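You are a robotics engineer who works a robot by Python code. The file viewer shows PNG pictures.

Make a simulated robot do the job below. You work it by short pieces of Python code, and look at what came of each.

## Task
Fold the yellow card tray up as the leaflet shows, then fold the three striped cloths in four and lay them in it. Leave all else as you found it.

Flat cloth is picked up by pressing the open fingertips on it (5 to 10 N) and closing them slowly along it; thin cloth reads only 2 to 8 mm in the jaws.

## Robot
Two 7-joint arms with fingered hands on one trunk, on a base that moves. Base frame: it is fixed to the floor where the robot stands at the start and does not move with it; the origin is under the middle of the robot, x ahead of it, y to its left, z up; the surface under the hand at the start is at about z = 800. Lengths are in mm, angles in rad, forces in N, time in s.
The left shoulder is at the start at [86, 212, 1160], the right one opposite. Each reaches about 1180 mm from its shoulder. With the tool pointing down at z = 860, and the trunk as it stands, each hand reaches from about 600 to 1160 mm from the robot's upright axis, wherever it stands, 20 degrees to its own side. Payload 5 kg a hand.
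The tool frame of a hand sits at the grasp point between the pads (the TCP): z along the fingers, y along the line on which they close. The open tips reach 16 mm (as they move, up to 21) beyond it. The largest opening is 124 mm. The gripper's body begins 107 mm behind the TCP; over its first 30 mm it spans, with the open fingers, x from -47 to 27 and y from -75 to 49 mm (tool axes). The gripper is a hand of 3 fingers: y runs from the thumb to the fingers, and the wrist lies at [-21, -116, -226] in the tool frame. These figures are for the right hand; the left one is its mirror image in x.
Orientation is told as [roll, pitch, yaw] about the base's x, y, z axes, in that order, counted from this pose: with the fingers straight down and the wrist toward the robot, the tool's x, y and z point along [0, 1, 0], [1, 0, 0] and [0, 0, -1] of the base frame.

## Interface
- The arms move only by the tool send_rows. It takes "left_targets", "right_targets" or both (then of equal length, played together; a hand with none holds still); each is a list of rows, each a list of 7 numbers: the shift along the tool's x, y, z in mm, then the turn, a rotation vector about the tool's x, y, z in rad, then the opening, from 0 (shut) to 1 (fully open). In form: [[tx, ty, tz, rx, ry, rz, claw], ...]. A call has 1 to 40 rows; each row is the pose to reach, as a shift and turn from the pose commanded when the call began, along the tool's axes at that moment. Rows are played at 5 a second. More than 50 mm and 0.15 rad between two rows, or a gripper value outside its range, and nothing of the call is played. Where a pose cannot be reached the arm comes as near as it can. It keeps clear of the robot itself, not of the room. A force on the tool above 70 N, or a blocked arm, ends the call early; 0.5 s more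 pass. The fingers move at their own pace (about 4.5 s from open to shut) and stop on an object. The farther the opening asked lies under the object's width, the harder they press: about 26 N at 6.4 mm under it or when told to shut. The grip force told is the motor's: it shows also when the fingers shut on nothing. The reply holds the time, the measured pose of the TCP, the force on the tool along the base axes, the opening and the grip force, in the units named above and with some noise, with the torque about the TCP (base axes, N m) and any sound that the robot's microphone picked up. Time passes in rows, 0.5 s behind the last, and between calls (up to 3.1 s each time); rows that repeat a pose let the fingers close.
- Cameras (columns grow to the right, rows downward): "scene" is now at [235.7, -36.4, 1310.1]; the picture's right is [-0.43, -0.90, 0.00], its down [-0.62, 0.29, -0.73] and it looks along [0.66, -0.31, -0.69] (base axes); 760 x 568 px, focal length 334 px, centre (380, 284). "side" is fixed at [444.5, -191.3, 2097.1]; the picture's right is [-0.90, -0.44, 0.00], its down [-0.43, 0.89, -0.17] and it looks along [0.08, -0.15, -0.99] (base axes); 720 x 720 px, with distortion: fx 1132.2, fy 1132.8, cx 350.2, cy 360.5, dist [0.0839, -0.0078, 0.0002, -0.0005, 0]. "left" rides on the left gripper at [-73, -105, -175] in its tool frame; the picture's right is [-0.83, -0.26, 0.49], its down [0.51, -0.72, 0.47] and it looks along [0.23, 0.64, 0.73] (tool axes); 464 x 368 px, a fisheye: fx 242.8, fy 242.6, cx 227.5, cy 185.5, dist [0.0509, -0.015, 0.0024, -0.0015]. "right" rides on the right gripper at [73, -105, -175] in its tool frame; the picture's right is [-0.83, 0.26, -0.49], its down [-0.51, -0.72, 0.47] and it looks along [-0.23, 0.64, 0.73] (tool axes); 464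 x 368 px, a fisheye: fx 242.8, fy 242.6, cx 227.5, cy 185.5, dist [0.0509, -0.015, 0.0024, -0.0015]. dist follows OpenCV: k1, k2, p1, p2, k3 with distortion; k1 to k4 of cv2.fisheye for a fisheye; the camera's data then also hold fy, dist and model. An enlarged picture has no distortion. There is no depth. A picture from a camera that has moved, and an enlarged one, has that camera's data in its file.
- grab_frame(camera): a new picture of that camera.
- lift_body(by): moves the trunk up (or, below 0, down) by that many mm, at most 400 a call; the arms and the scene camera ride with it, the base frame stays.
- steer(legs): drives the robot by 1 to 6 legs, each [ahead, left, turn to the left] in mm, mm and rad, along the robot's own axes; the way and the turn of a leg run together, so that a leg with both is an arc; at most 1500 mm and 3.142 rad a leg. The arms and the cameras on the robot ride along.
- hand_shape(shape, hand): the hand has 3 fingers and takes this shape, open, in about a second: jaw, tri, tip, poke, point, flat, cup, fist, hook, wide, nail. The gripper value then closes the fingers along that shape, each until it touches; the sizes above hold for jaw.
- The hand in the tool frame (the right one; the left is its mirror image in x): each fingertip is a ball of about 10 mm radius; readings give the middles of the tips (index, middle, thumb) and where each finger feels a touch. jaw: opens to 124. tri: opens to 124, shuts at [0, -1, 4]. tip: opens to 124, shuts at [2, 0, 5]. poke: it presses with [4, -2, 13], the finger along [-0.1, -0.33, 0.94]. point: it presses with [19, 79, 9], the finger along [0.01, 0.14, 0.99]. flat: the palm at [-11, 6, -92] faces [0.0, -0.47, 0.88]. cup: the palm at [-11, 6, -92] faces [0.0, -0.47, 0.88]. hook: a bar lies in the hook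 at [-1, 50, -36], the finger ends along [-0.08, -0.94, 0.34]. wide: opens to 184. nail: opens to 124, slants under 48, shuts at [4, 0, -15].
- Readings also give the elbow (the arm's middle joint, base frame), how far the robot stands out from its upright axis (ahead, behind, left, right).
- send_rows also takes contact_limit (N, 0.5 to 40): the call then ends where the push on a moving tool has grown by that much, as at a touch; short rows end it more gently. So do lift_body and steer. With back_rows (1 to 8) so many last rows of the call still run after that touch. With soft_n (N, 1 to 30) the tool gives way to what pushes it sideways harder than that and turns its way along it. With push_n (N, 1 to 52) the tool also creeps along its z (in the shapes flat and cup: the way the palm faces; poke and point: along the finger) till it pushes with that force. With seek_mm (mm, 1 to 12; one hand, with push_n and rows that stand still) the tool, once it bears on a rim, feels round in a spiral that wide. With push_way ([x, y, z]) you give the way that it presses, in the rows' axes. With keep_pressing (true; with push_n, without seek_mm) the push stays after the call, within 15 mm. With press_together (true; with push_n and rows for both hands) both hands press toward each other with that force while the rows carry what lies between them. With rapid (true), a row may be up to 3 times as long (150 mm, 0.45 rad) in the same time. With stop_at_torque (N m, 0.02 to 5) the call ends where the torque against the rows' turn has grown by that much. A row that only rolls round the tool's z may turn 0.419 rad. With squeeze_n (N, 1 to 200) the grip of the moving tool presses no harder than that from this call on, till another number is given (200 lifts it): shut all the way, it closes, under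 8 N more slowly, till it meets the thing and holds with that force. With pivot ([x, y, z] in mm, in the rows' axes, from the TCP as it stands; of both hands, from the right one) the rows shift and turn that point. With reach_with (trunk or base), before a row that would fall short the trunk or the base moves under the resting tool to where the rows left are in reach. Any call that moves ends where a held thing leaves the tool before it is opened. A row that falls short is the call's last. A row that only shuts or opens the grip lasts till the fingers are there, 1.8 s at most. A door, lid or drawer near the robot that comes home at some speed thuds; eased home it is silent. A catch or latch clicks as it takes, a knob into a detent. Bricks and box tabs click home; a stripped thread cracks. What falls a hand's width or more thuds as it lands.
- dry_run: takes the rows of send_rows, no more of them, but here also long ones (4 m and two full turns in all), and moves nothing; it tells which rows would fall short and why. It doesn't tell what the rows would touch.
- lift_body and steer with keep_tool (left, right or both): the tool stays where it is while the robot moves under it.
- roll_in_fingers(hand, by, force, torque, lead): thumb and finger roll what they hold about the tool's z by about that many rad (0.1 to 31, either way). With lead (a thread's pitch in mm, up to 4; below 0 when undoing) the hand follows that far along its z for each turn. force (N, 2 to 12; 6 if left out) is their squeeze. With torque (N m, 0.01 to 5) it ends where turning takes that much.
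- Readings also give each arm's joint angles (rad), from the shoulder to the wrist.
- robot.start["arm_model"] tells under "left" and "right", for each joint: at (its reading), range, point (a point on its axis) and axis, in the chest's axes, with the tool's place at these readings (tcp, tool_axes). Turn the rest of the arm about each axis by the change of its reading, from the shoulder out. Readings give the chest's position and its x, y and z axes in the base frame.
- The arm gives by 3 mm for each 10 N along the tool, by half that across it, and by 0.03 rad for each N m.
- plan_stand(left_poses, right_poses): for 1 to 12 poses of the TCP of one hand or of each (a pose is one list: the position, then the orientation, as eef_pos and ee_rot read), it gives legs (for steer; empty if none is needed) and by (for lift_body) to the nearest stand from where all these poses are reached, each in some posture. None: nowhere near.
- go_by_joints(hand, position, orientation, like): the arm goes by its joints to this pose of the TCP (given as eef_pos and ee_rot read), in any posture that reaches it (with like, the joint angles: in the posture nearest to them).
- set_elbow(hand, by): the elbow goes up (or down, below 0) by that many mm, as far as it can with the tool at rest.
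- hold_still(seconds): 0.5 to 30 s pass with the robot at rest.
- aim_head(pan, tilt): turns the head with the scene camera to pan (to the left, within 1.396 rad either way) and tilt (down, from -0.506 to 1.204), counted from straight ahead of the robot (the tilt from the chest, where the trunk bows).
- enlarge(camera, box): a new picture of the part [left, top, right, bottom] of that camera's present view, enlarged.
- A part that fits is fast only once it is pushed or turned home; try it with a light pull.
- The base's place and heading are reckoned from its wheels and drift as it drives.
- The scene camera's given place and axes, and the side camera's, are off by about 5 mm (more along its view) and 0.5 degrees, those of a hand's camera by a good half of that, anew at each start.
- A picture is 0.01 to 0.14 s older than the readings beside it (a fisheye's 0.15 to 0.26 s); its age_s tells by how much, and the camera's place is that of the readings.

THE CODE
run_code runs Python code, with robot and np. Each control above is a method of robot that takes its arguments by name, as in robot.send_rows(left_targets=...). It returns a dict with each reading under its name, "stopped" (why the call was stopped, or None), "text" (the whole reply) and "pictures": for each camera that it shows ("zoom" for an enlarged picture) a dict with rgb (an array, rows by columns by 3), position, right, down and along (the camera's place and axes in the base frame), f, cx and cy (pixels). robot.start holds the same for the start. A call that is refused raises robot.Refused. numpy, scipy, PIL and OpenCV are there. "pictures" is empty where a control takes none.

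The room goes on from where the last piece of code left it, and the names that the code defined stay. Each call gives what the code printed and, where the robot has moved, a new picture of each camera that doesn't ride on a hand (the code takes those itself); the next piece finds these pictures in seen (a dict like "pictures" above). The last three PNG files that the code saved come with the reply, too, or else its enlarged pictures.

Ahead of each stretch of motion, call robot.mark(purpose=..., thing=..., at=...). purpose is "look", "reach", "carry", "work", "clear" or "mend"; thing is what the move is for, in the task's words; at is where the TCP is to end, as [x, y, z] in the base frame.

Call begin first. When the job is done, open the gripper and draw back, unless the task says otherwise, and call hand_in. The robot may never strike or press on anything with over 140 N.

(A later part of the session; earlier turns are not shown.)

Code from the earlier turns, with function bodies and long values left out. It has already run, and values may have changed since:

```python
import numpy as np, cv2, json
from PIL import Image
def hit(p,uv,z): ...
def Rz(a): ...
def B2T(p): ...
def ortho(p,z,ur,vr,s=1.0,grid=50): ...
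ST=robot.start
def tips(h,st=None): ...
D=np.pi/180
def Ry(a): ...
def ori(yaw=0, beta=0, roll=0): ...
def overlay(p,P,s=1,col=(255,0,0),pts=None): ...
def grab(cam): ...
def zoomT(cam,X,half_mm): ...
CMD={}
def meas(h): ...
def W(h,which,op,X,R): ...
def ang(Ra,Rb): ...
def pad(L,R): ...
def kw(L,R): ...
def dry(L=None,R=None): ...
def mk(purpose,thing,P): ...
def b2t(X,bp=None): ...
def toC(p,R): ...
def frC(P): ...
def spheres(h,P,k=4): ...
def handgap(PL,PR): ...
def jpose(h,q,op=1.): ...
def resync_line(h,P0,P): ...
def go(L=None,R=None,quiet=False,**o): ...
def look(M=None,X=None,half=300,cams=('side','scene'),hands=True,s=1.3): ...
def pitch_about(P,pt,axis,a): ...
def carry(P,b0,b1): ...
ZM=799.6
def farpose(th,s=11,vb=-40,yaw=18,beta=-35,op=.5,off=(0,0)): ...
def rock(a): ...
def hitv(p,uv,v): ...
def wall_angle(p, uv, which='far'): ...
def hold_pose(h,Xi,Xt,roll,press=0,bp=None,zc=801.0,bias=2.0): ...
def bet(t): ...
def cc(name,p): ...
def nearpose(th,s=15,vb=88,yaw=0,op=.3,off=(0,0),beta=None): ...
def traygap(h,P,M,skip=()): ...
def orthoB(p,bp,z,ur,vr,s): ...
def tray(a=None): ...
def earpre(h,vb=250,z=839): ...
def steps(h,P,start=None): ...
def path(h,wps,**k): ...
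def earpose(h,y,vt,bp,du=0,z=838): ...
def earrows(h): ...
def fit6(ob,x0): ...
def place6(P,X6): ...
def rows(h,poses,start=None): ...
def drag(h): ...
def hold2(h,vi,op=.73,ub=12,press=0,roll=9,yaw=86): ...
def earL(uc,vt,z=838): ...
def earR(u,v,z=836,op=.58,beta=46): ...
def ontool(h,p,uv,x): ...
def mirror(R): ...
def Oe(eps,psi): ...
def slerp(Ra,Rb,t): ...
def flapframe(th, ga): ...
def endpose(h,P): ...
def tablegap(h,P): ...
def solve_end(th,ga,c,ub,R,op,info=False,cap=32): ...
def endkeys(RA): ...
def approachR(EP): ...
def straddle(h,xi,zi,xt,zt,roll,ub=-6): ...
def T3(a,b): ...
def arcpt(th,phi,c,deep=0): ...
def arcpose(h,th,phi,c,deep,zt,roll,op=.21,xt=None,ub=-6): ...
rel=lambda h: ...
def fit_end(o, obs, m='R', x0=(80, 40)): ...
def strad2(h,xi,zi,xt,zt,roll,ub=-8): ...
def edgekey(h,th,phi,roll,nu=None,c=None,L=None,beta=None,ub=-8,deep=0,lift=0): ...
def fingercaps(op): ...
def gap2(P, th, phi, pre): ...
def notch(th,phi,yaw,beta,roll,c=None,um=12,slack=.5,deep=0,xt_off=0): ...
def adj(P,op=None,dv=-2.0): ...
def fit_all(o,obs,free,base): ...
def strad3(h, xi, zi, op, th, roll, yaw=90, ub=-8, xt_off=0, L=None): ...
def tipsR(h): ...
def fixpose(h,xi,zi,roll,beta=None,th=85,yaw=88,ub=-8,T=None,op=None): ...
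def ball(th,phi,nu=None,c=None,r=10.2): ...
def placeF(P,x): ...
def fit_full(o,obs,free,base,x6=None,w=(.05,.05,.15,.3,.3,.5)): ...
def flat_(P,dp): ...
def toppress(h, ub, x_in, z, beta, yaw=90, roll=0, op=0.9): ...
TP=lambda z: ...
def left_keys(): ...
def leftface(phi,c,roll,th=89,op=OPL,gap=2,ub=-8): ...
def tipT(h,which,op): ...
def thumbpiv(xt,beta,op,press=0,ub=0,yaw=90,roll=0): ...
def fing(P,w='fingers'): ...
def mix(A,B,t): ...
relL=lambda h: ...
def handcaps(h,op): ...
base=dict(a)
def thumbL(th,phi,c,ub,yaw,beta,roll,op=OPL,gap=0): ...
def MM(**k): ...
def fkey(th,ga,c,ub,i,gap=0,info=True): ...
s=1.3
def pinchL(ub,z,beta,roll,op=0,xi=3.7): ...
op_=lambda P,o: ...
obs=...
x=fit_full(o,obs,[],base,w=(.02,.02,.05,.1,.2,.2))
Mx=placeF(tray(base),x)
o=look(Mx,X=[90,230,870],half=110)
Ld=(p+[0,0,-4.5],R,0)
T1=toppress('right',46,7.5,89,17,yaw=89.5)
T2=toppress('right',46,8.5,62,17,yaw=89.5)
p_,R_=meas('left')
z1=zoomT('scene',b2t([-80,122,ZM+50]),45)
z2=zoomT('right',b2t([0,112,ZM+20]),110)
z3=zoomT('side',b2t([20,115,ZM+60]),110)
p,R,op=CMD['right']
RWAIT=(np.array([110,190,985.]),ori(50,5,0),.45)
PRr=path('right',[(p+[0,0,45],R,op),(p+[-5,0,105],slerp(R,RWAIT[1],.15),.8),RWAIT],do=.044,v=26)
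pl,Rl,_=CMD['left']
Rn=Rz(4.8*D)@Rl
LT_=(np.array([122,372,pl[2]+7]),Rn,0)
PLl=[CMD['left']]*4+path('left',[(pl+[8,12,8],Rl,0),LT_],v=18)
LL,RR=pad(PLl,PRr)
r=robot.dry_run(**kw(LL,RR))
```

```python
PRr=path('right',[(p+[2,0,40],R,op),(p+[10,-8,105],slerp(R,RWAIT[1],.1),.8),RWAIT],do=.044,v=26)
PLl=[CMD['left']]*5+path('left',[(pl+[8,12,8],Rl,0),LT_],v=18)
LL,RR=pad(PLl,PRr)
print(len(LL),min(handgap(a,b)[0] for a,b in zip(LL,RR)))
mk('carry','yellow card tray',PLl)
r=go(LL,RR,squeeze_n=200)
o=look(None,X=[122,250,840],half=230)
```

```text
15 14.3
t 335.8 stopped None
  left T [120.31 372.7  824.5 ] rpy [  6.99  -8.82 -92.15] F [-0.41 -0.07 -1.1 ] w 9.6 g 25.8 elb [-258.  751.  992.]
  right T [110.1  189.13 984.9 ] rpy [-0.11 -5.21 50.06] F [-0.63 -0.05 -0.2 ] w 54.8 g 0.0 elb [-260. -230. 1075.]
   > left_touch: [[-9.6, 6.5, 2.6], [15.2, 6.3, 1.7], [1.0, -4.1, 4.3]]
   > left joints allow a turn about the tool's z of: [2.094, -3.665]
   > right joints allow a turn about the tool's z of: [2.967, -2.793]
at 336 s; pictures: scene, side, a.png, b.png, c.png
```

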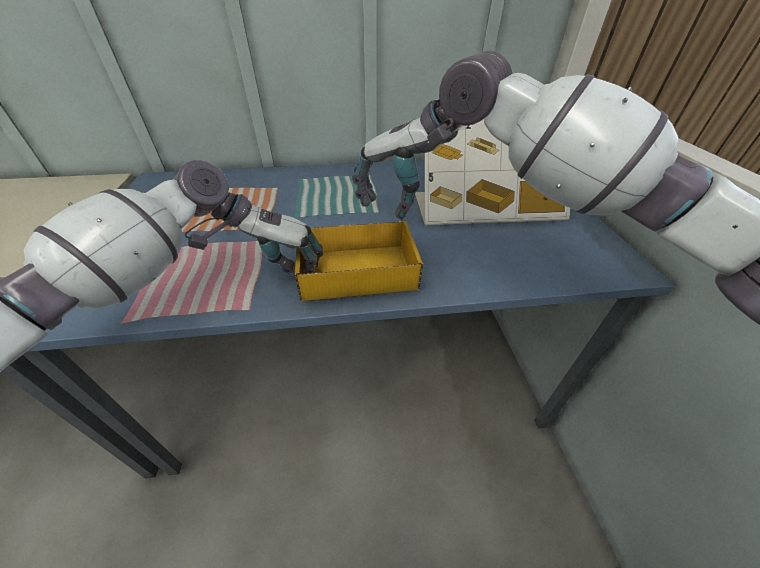

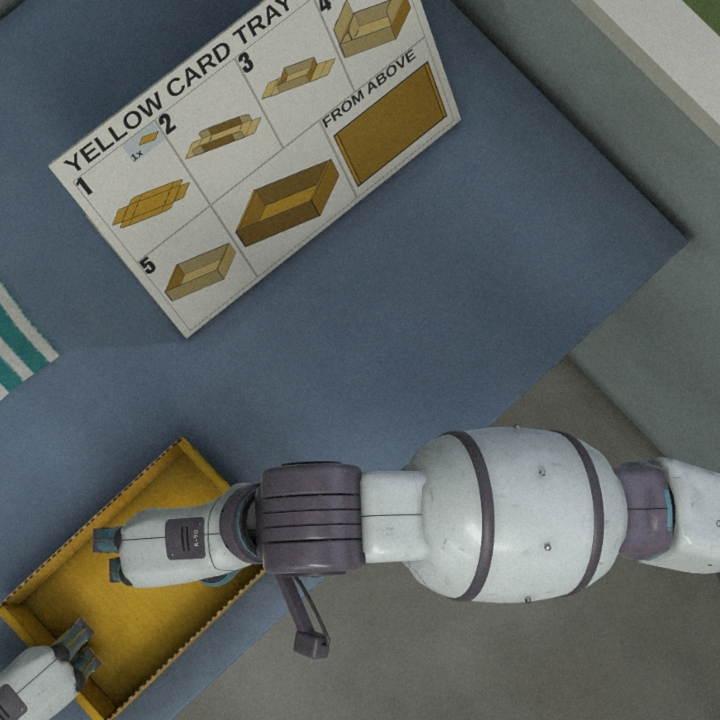

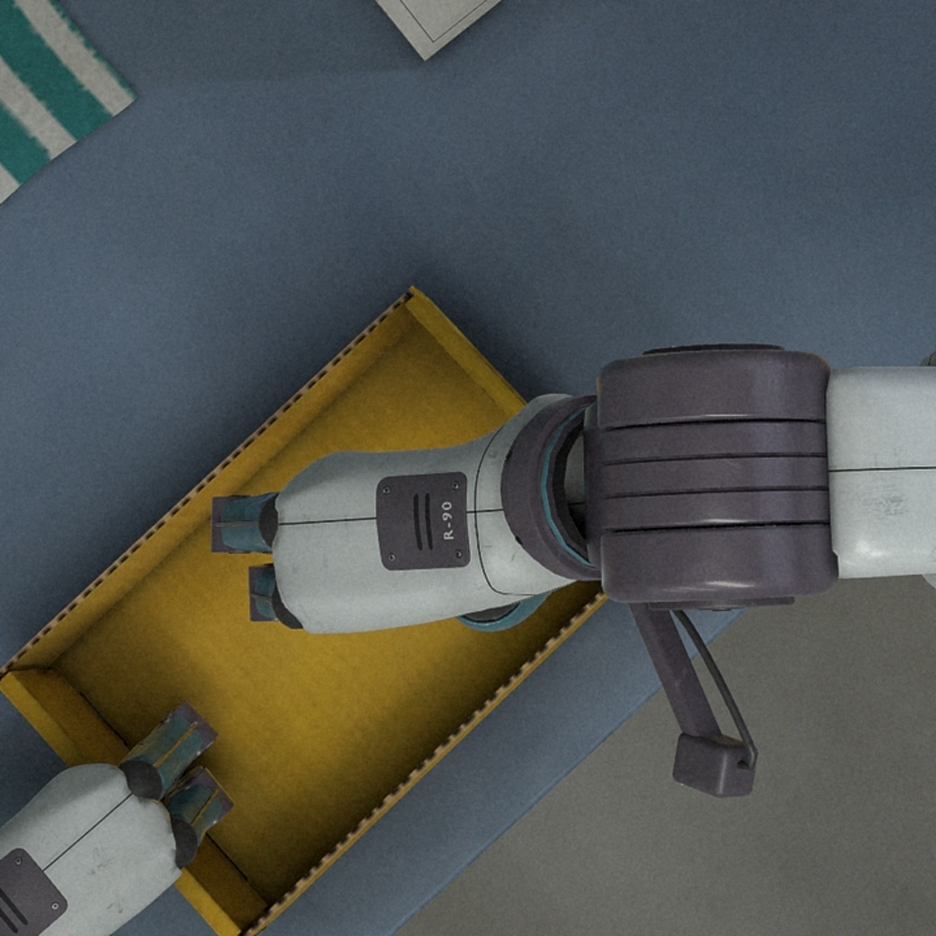

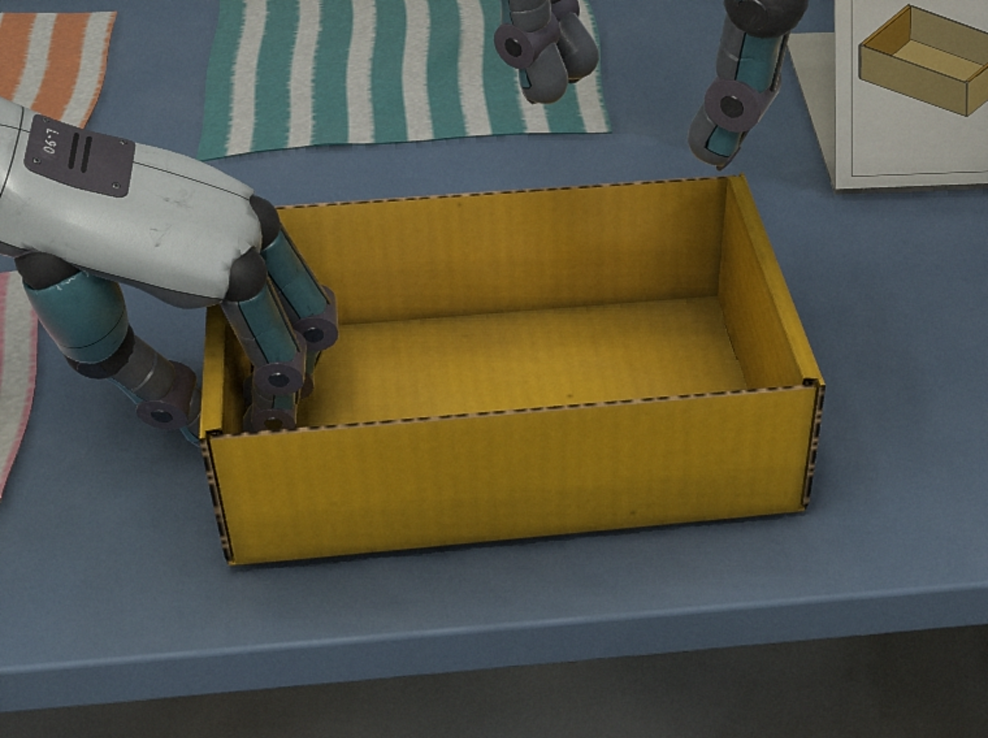

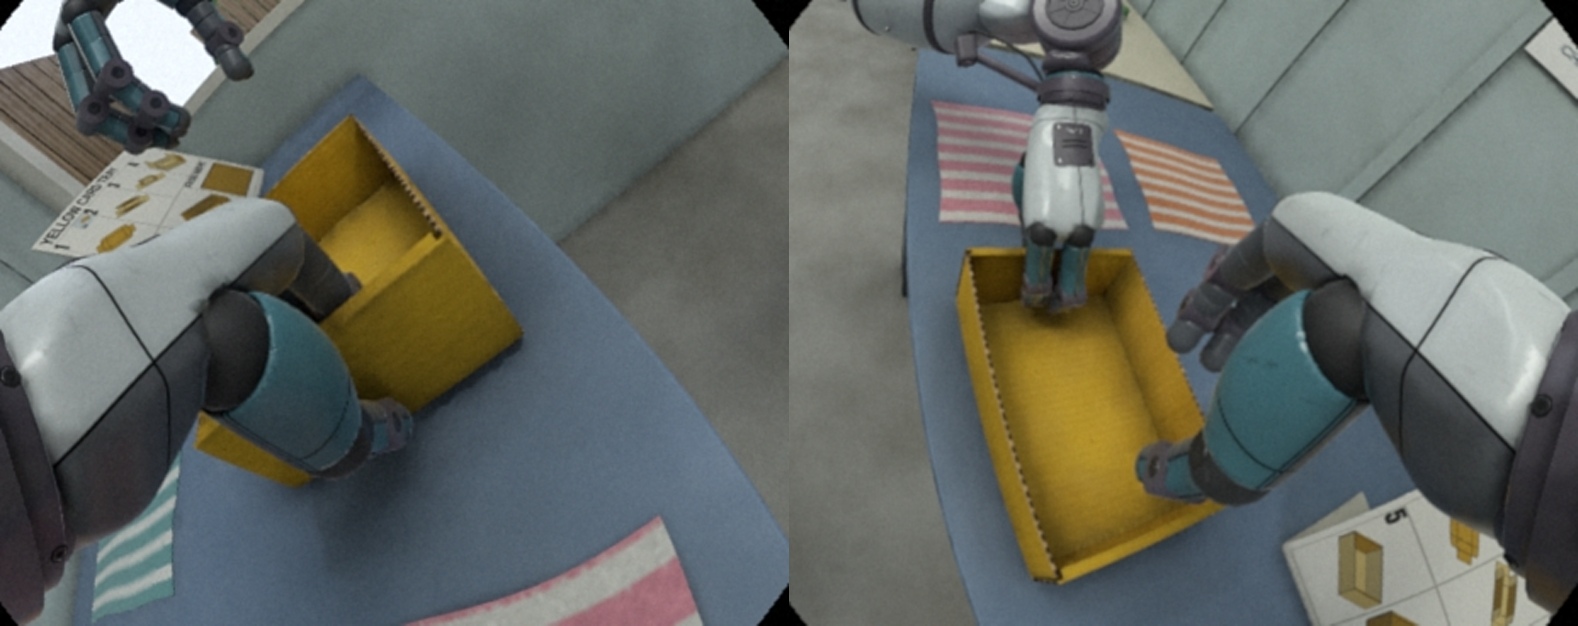

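```python
obs=[('side','far',2,(407,293),s),('side','far',1,(3,672),s),
('scene','near',1,(213,435),s),('scene','near',0,(234,563),s),('scene','near',2,(815,386),s),('scene','near',3,(802,511),s),('scene','far',2,(736,177),s)]
x=fit_full(o,obs,[],base,x6=[122,250,7,0,0,0],w=(.02,.02,.02,.05,.1,.1))
zp=zoomT('scene',[165,600,800],230)
im=ortho(zp,800,(0,340),(430,790),s=2.5)
(im if isinstance(im,Image.Image) else Image.fromarray(im)).save('a.png')
```

```text
{'u': 127.5, 'v': 245.8, 'z': 5.6, 'yaw': 1.8, 'pitch': 0.1, 'roll': 0.7} [ 0.9 -0.2 -0.9  0.6 -0.5  0.5  1.3 -0.3  0.4 -0.4 -1.2 -0.7  0.3  0.8  0.1 -0.1 -0.   0.1  0.   0.1]
at 336 s; pictures: a.png
```

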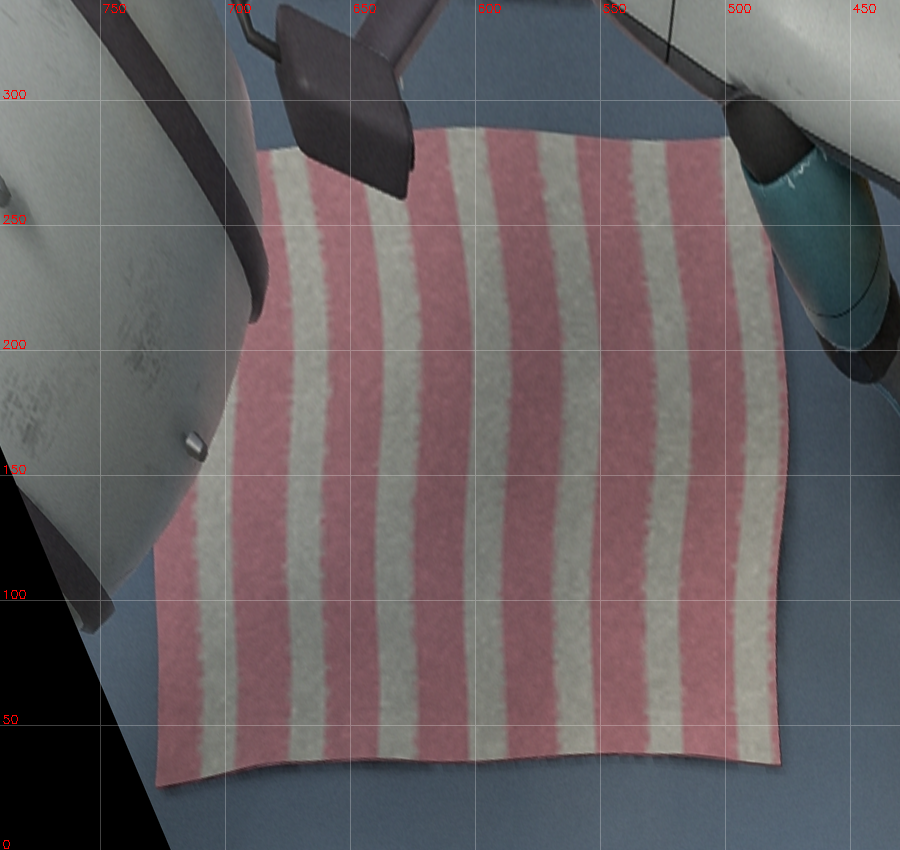

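```python
ps=cc('scene',seen['scene']); print(B2T(hit(ps,(163,247),800)),B2T(hit(ps,(263,240),800)))
pl,Rl,_=CMD['left']
d1=(pl+[0,0,-6.5],Ry(0)@Rl,0)
GL=(np.array([240,711,825.]),ori(-12,0,0),.32); GR=(np.array([246,509,825.]),ori(12,0,0),.32)
upz=lambda P,dz,op=None:(P[0]+[0,0,dz],P[1],P[2] if op is None else op)
PLl=[mix(CMD['left'],d1,.5),d1,op_(d1,.14),op_(d1,.22),upz(d1,4,.28)]
PLl+=path('left',[upz(d1,45,.32),(d1[0]+[12,40,105],slerp(Rl,GL[1],.12),.32),(np.array([205,620,925.]),slerp(Rl,GL[1],.7),.32),upz(GL,40),GL],start=PLl[-1],v=36)
PRr=path('right',[(np.array([170,360,975.]),ori(30,2,0),.34),upz(GR,55),GR],n=16)
PRr=[CMD['right']]*(len(PLl)-len(PRr))+PRr
BP=np.array([127.5,245.8,1.8*D]); Mt=MM()
print(len(PLl),[handgap(a,b)[0] for a,b in zip(PLl,PRr)],[traygap('left',a,Mt,skip=('floor',))[0] for a in PLl[4:]],min(traygap('right',a,Mt)[0] for a in PRr))
r=robot.dry_run(**kw(PLl,PRr)); print(r['text'][:400])
EL_=(np.array([45,703,830.]),ori(-12,35,0),0); ER_=(np.array([50,503,830.]),ori(12,35,0),0)
r=robot.dry_run(**kw([upz(GL,40),GL,EL_],[upz(GR,40),GR,ER_])); print(r['text'][:400])
```

```text
[[283.87 734.05 800.  ]] [[286.96 484.4  800.  ]]
23 [np.float64(116.4), np.float64(117.8), np.float64(117.8), np.float64(117.7), np.float64(114.9), np.float64(107.5), np.float64(93.0), np.float64(77.6), np.float64(74.2), np.float64(70.8), np.float64(71.6), np.float64(76.0), np.float64(81.6), np.float64(87.1), np.float64(90.7), np.float64(91.4), np.float64(90.5), np.float64(74.1), np.float64(56.6), np.float64(49.2), np.float64(50.8), np.float64(50.8), np.float64(50.8)] [10.5, 11.6, 12.9, 14.5, 36.0, 43.7, 59.1, 80.6, 105.7, 132.3, 159.5, 187.7, 215.4, 245.3, 277.4, 303.8, 311.8, 299.8, 293.1] 76.5
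every row is in reach
left fingertips at the last pose, as now bent (base frame): [[914.0, 276.0, 822.0], [928.0, 296.0, 823.0], [899.0, 297.0, 824.0]]
right fingertips at the last pose, as now bent (base frame): [[873.0, 101.0, 820.0], [870.0, 79.0, 820.0], [797.0, 108.0, 822.0]]
every row is in reach
left fingertips at the last pose, as now bent (base frame): [[732.0, 346.0, 835.0], [745.0, 366.0, 836.0], [719.0, 364.0, 823.0]]
right fingertips at the last pose, as now bent (base frame): [[687.0, 173.0, 847.0], [683.0, 151.0, 848.0], [623.0, 178.0, 805.0]]
at 336 s; pictures: scene, side
```

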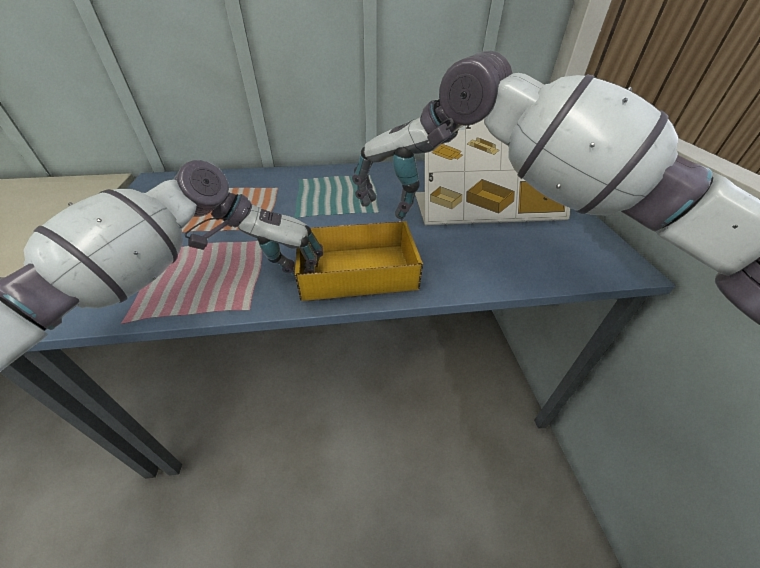

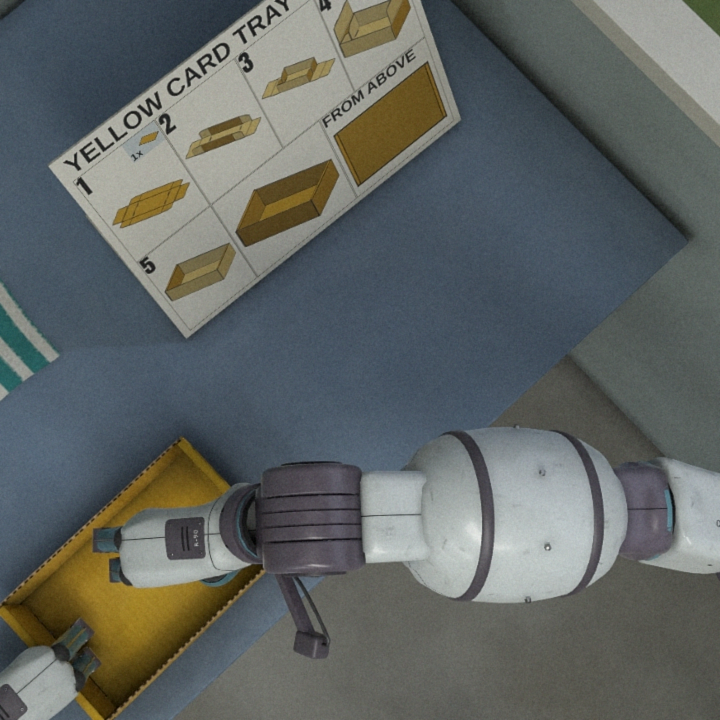

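```python
mk('carry','yellow card tray',PLl[:5])
r=go(PLl[:5],None)
GL=(np.array([242,711,825.]),GL[1],.32)
PLl=path('left',[upz(d1,45,.32),(d1[0]+[12,40,105],slerp(Rl,GL[1],.12),.32),(np.array([205,620,925.]),slerp(Rl,GL[1],.7),.32),upz(GL,40),GL],v=36)
PRr=path('right',[(np.array([170,360,975.]),ori(30,2,0),.34),upz(GR,55),GR],n=16)
PRr=[CMD['right']]*(len(PLl)-len(PRr))+PRr
mk('reach','pink striped cloth, far corners',PLl)
r=go(PLl,PRr)
o=look(None,X=[170,470,820],half=330,cams=('scene',))
z=zoomT('scene',[127,246,835],170); Image.fromarray(overlay(z,Mt,1.3)).save('b.png')
print(B2T(tips('left')),B2T(tips('right')))
```

```text
t 338.5 stopped None
  left T [120.48 372.56 821.6 ] rpy [  6.99  -8.88 -92.15] F [-0.32 -0.03 -0.3 ] w 35.7 g 0.1 elb [-258.  750.  989.]
  right T [110.21 189.4  984.8 ] rpy [-0.11 -5.21 50.06] F [-0.72 -0.09 -0.1 ] w 54.8 g 0.0 elb [-260. -230. 1075.]
   > left joints allow a turn about the tool's z of: [2.094, -3.665]
t 342.6 stopped None
  left T [240.75 711.12 825.6 ] rpy [ -0.11   0.11 -12.05] F [-0.41 -0.07 -0.2 ] w 38.0 g 0.0 elb [-304.  832. 1049.]
  right T [246.71 508.8  825.8 ] rpy [ 0.11 -0.23 11.96] F [-0.64 -0.27  0.  ] w 41.5 g 0.0 elb [-156.  132. 1077.]
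   > left joints allow a turn about the tool's z of: [1.047, -1.745]
   > right joints allow a turn about the tool's z of: [0.873, -1.047]
[[267.59 697.51 820.36]
 [272.23 721.16 820.61]
 [211.08 717.75 821.66]] [[274.44 522.75 821.24]
 [279.28 500.88 821.39]
 [216.91 502.39 822.68]]
at 343 s; pictures: scene, side, a.png, c.png, b.png
```

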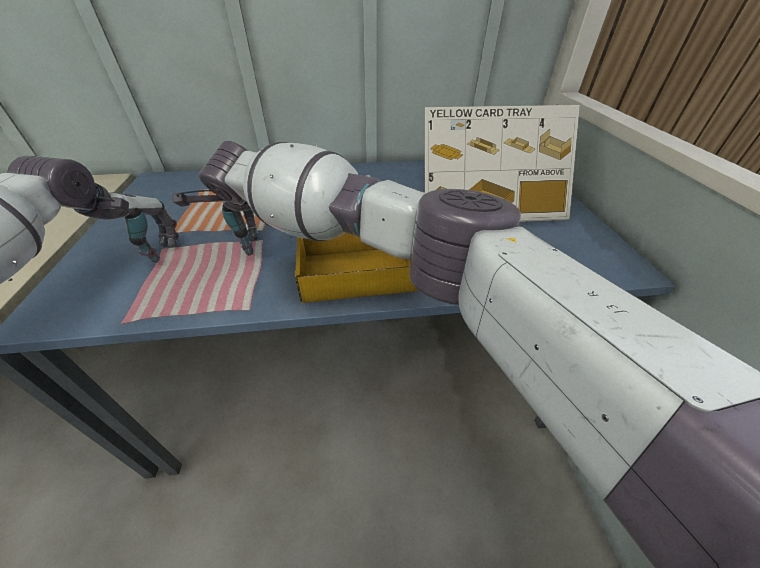

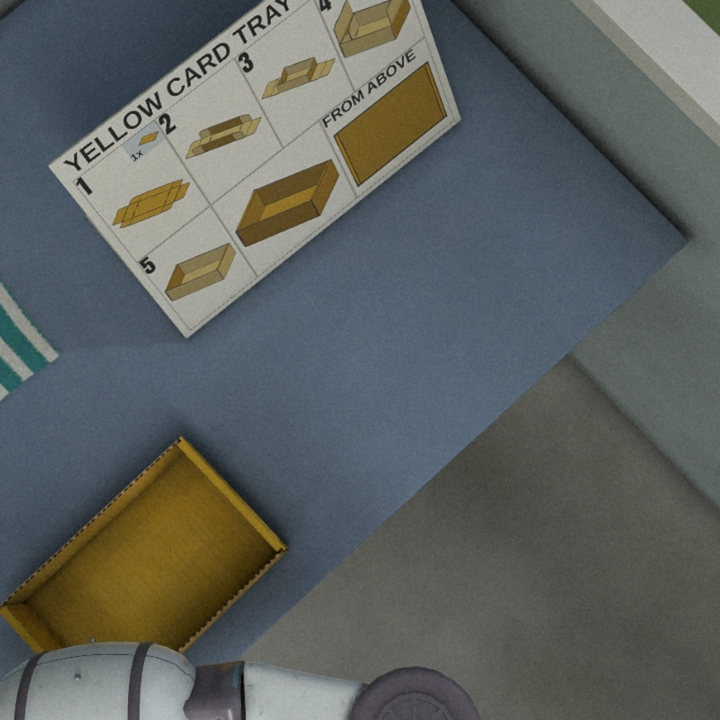

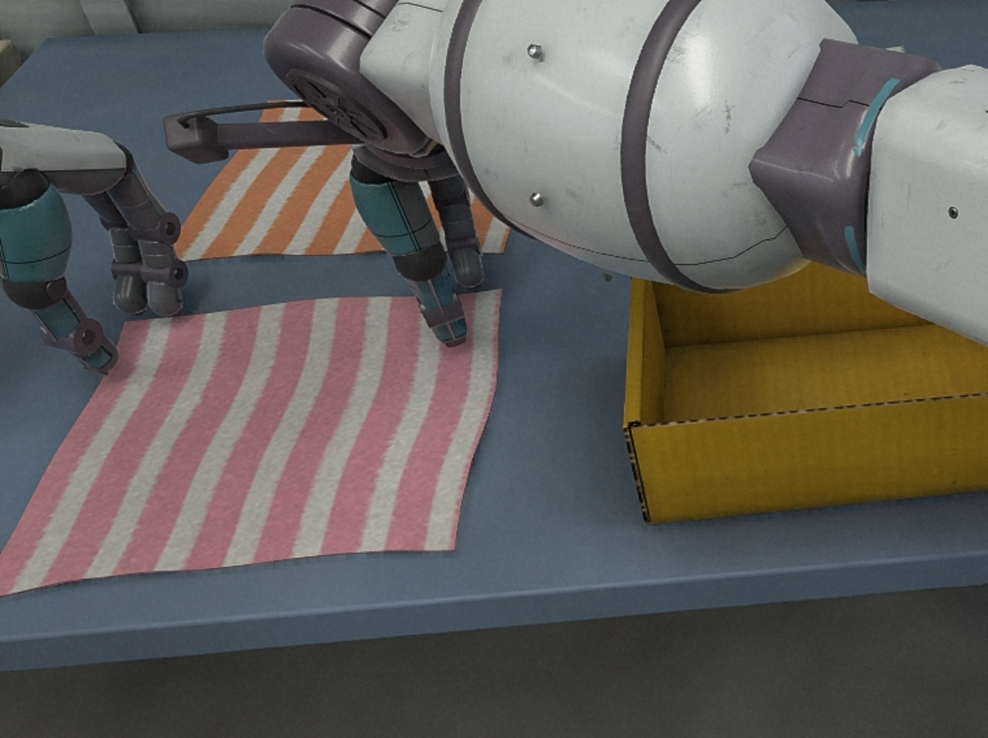

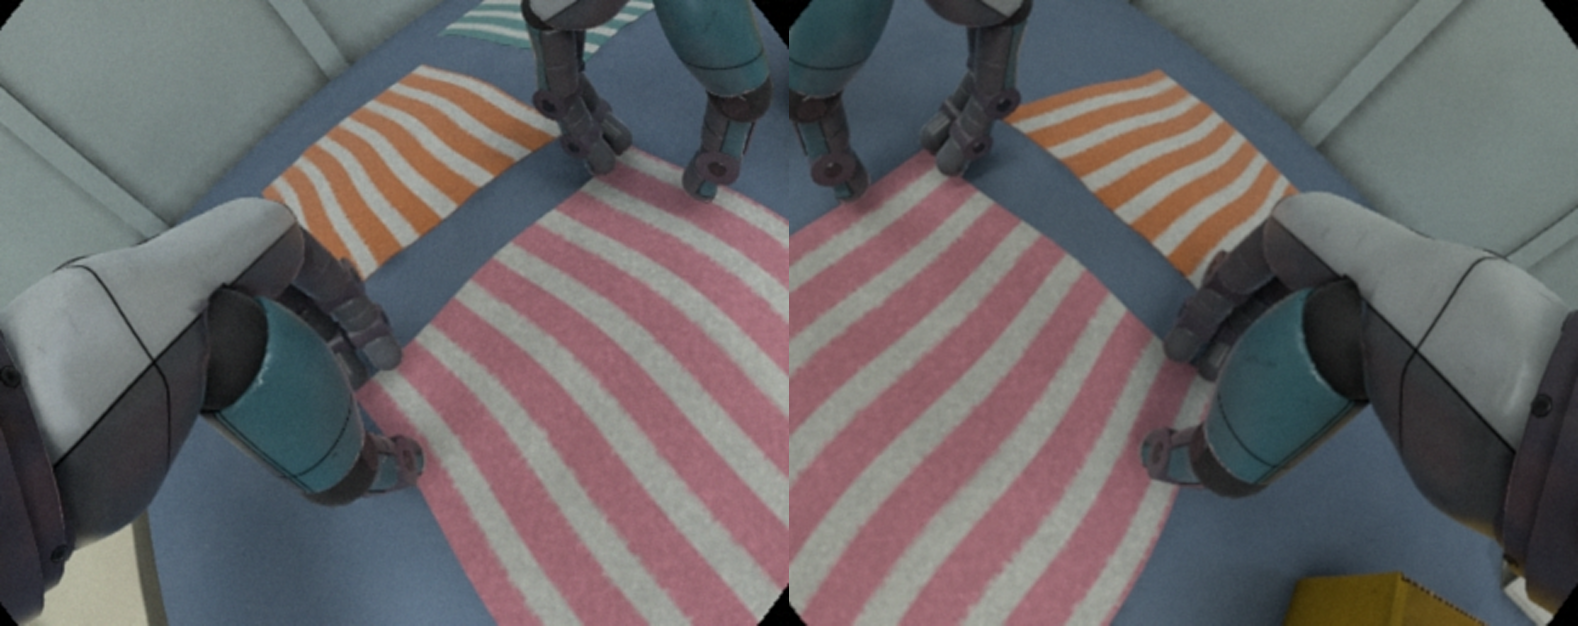

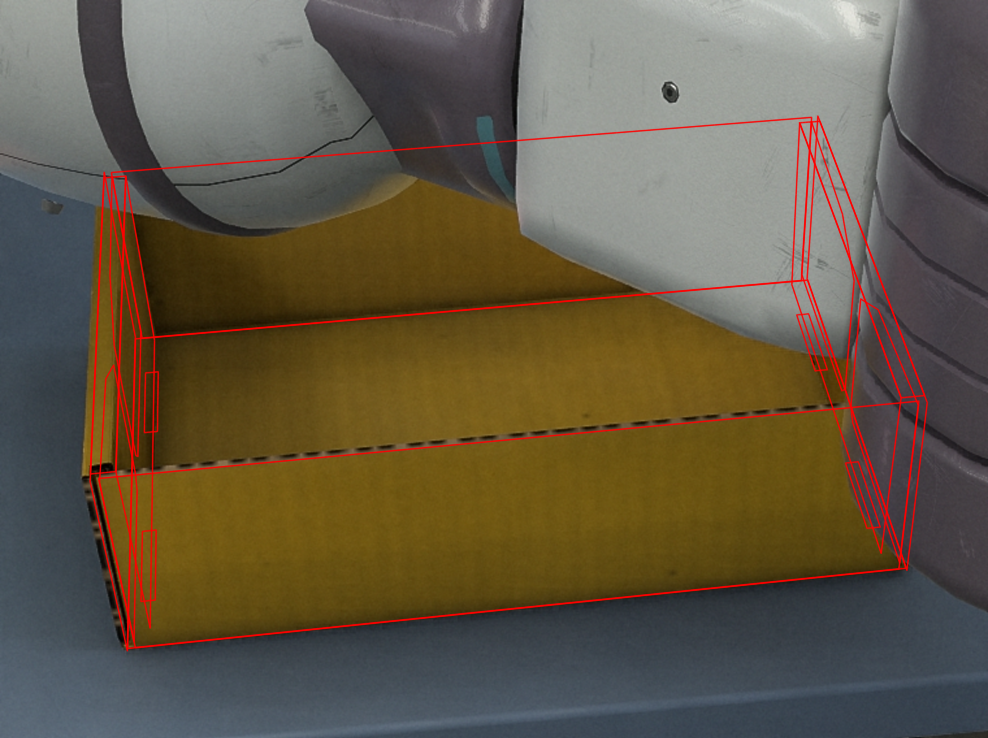

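```python
def orth(cams,ur,vr,s=2.5,z=800,name='a',marks=None,zoom=True):
    ims=[]
    pts=np.vstack([B2T(tips('left')),B2T(tips('right'))]) if marks is None else np.array(marks)
    for c in cams:
        if c in('scene','side') and zoom:
            p=zoomT(c,[np.mean(ur),np.mean(vr),z],.72*max(ur[1]-ur[0],vr[1]-vr[0]))
        else: p=grab(c)
        im=ortho(p,z,ur,vr,s=s)
        for X in pts: cv2.circle(im,(int((vr[1]-X[1])*s),int((ur[1]-X[0])*s)),3,(0,255,0),1)
        ims.append(im)
    Image.fromarray(np.hstack(ims)).save(name+'.png')
orth(['left','right'],(160,330),(450,770),s=2.5)
orth(['scene'],(0,330),(450,770),s=2.5,name='b')
```

```text
at 343 s; pictures: a.png, b.png
```

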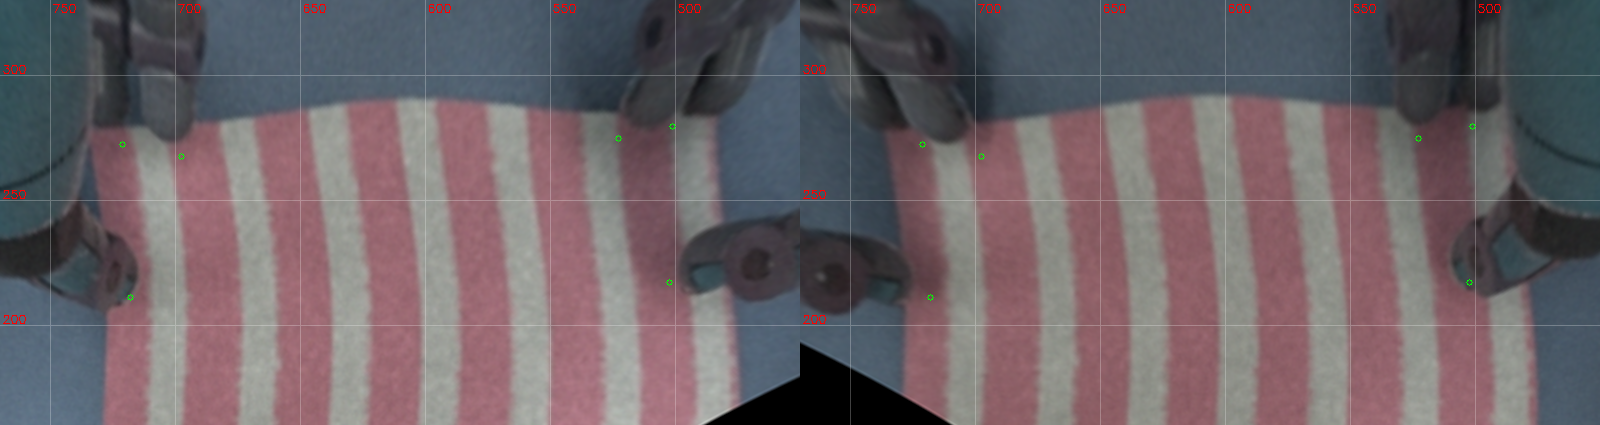

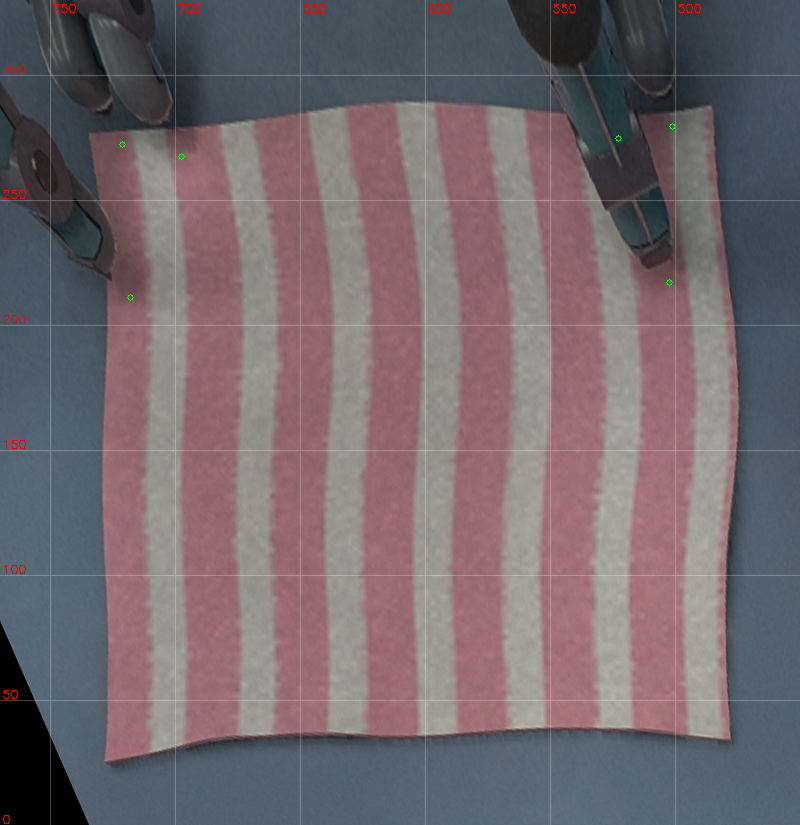

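```python
def pinch_rows(P,dz=-7,op0=.32,n=10,comp=1.0,pre=5,shift=(0,0,0)):
    p,R,_=P; p1=p+[0,0,dz]+np.array(shift); y=R[:,1].copy(); y[2]=0; y/=np.linalg.norm(y)
    out=[(p+(p1-p)*.6,R,op0),(p1,R,op0)]+[(p1,R,op0)]*(pre-2)
    for i in range(1,n+1):
        t=i/n; out.append((p1-y*comp*(op0*62-1.5)*max(0,(i-.5)/n),R,op0*(1-t)))
    out+=[(p1-y*comp*(op0*62-1.5),R,0)]*2
    return out
PLl=pinch_rows(CMD['left'],shift=(0,-3,0)); PRr=pinch_rows(CMD['right'])
mk('reach','pink striped cloth, far corners',PLl)
r=go(PLl,PRr,push_n=7)
print(r['text'][-600:])
print(B2T(tips('left')),B2T(tips('right')))
o=look(None,X=[170,600,810],half=200,cams=('scene',))
```

```text
t 346.7 stopped None
  left T [223.13 709.36 814.  ] rpy [ -0.29  -0.52 -12.16] F [ 1.87 -4.64  8.3 ] w 3.8 g 26.0 elb [-321.  844. 1041.]
  right T [227.33 506.82 813.5 ] rpy [ 0.4  -0.52 12.24] F [0.44 4.32 8.1 ] w 7.8 g 25.9 elb [-156.  114. 1065.]
   > right_touch: [[14.6, 12.8, 14.9], -, -]
   > left joints allow a turn about the tool's z of: [1.047, -1.92]
   > right joints allow a turn about the tool's z of: [0.873, -1.222]
.2, 3.0], [1.1, -5.5, 0.2]]
right_touch: [[14.6, 12.8, 14.9], -, -]
right_joint angles: [1.927, -0.014, -1.485, 0.967, 0.853, -1.073, 0.909]
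right_elbow: [311.1, -103.9, 1065.1]
left joints allow a turn about the tool's z of: [1.047, -1.92]
right joints allow a turn about the tool's z of: [0.873, -1.222]
trunk travel left (down, up): [-353.0, 210.0]
robot x, y, heading: [-131.6, 270.0, -0.402]
stands out: [1000.0, 280.0, 650.0, 280.0]
chest position: [-71.8, 240.3, 1171.6]
chest axes: [[0.7787, -0.3294, -0.534], [0.3901, 0.9208, 0.0007], [0.4915, -0.2089, 0.8455]]
head pan, tilt: [-0.12, 0.75]
[[230.7  698.69 808.53]
 [232.87 723.1  811.68]
 [219.34 708.84 813.27]] [[237.36 517.83 809.87]
 [239.63 493.65 810.47]
 [221.72 506.73 813.26]]
at 347 s; pictures: scene, side, a.png, c.png
```

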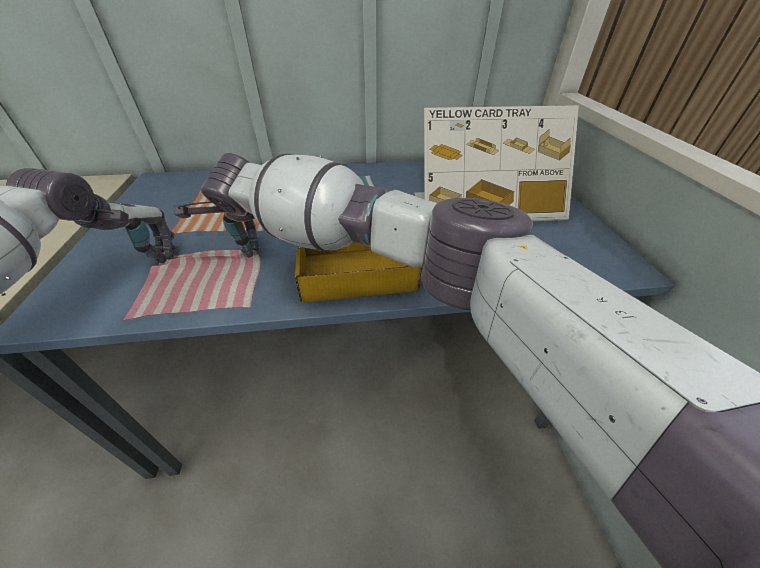

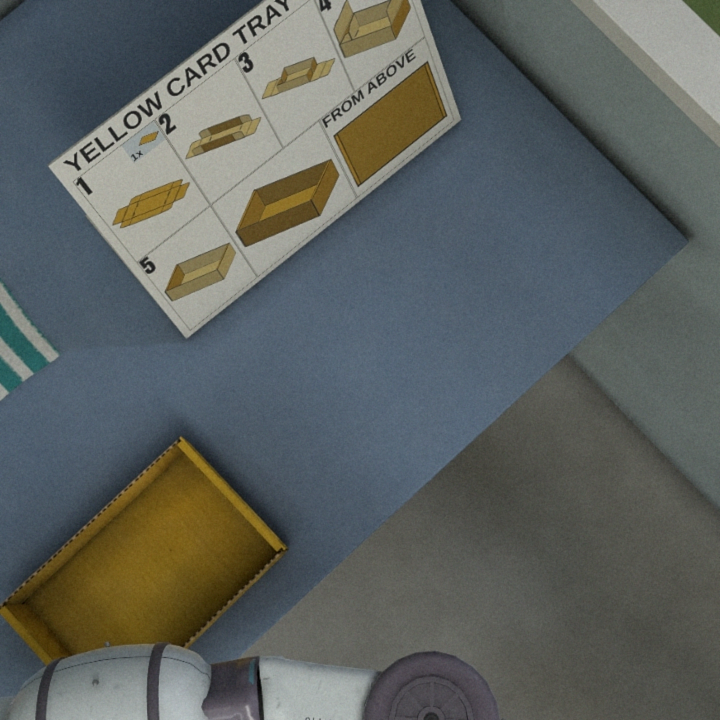

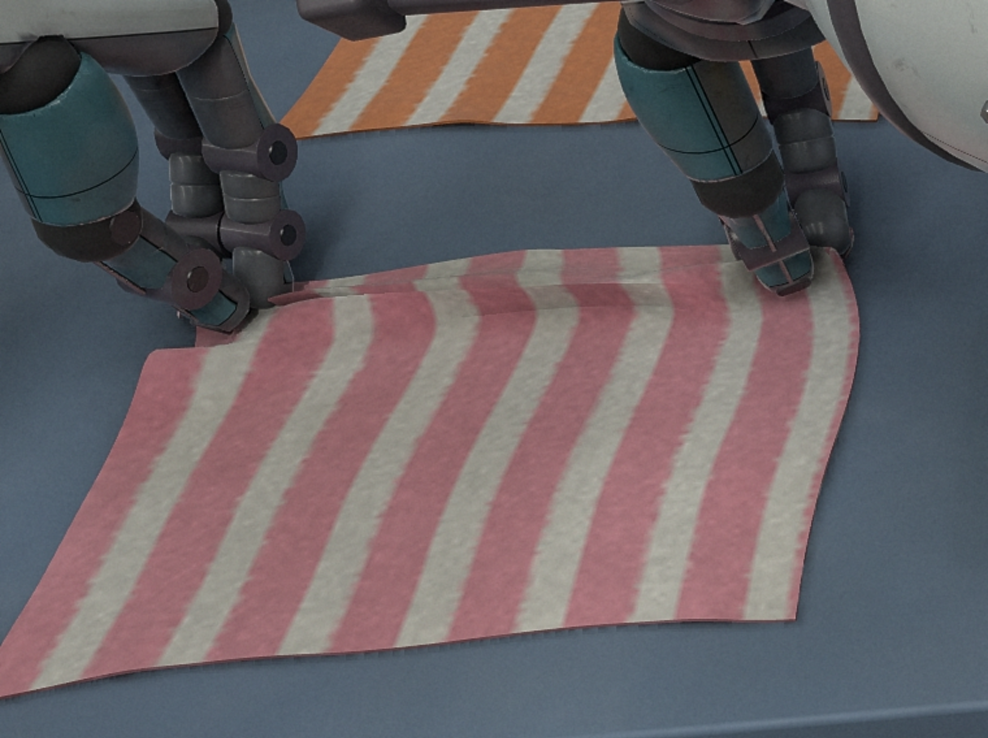

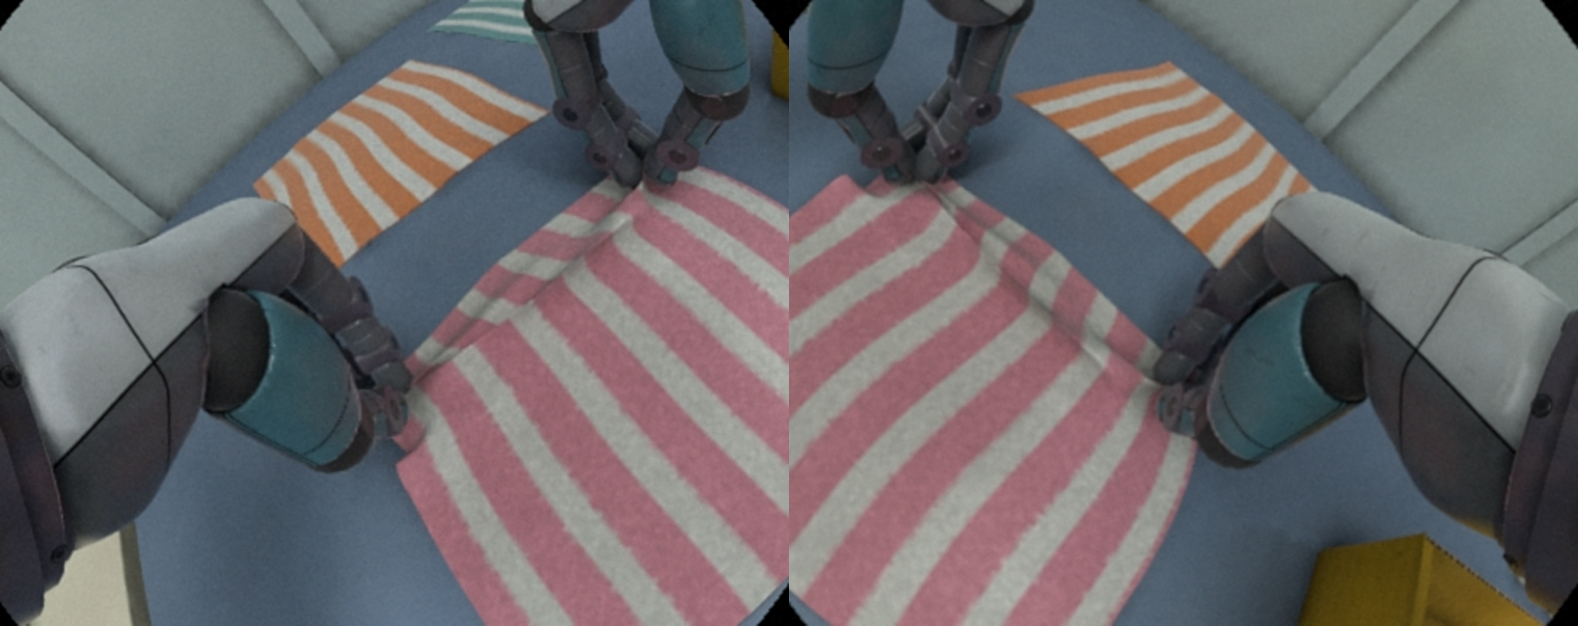

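```python
def zz(lst,name='a',s=1.2):
    ims=[overlay(zoomT(c,X,h),{},s) for c,X,h in lst]; H=max(i.shape[0] for i in ims)
    Image.fromarray(np.hstack([np.pad(i,((0,H-i.shape[0]),(0,0),(0,0))) for i in ims])).save(name+'.png')
pl=meas('left')[0]; pr=meas('right')[0]
zz([('left',pl,55),('right',pl,55)],'a',1.4); zz([('right',pr,55),('left',pr,55)],'b',1.4); zz([('scene',pl,70),('scene',pr,70)],'c',1)
```

```text
at 347 s; pictures: a.png, b.png, c.png
```

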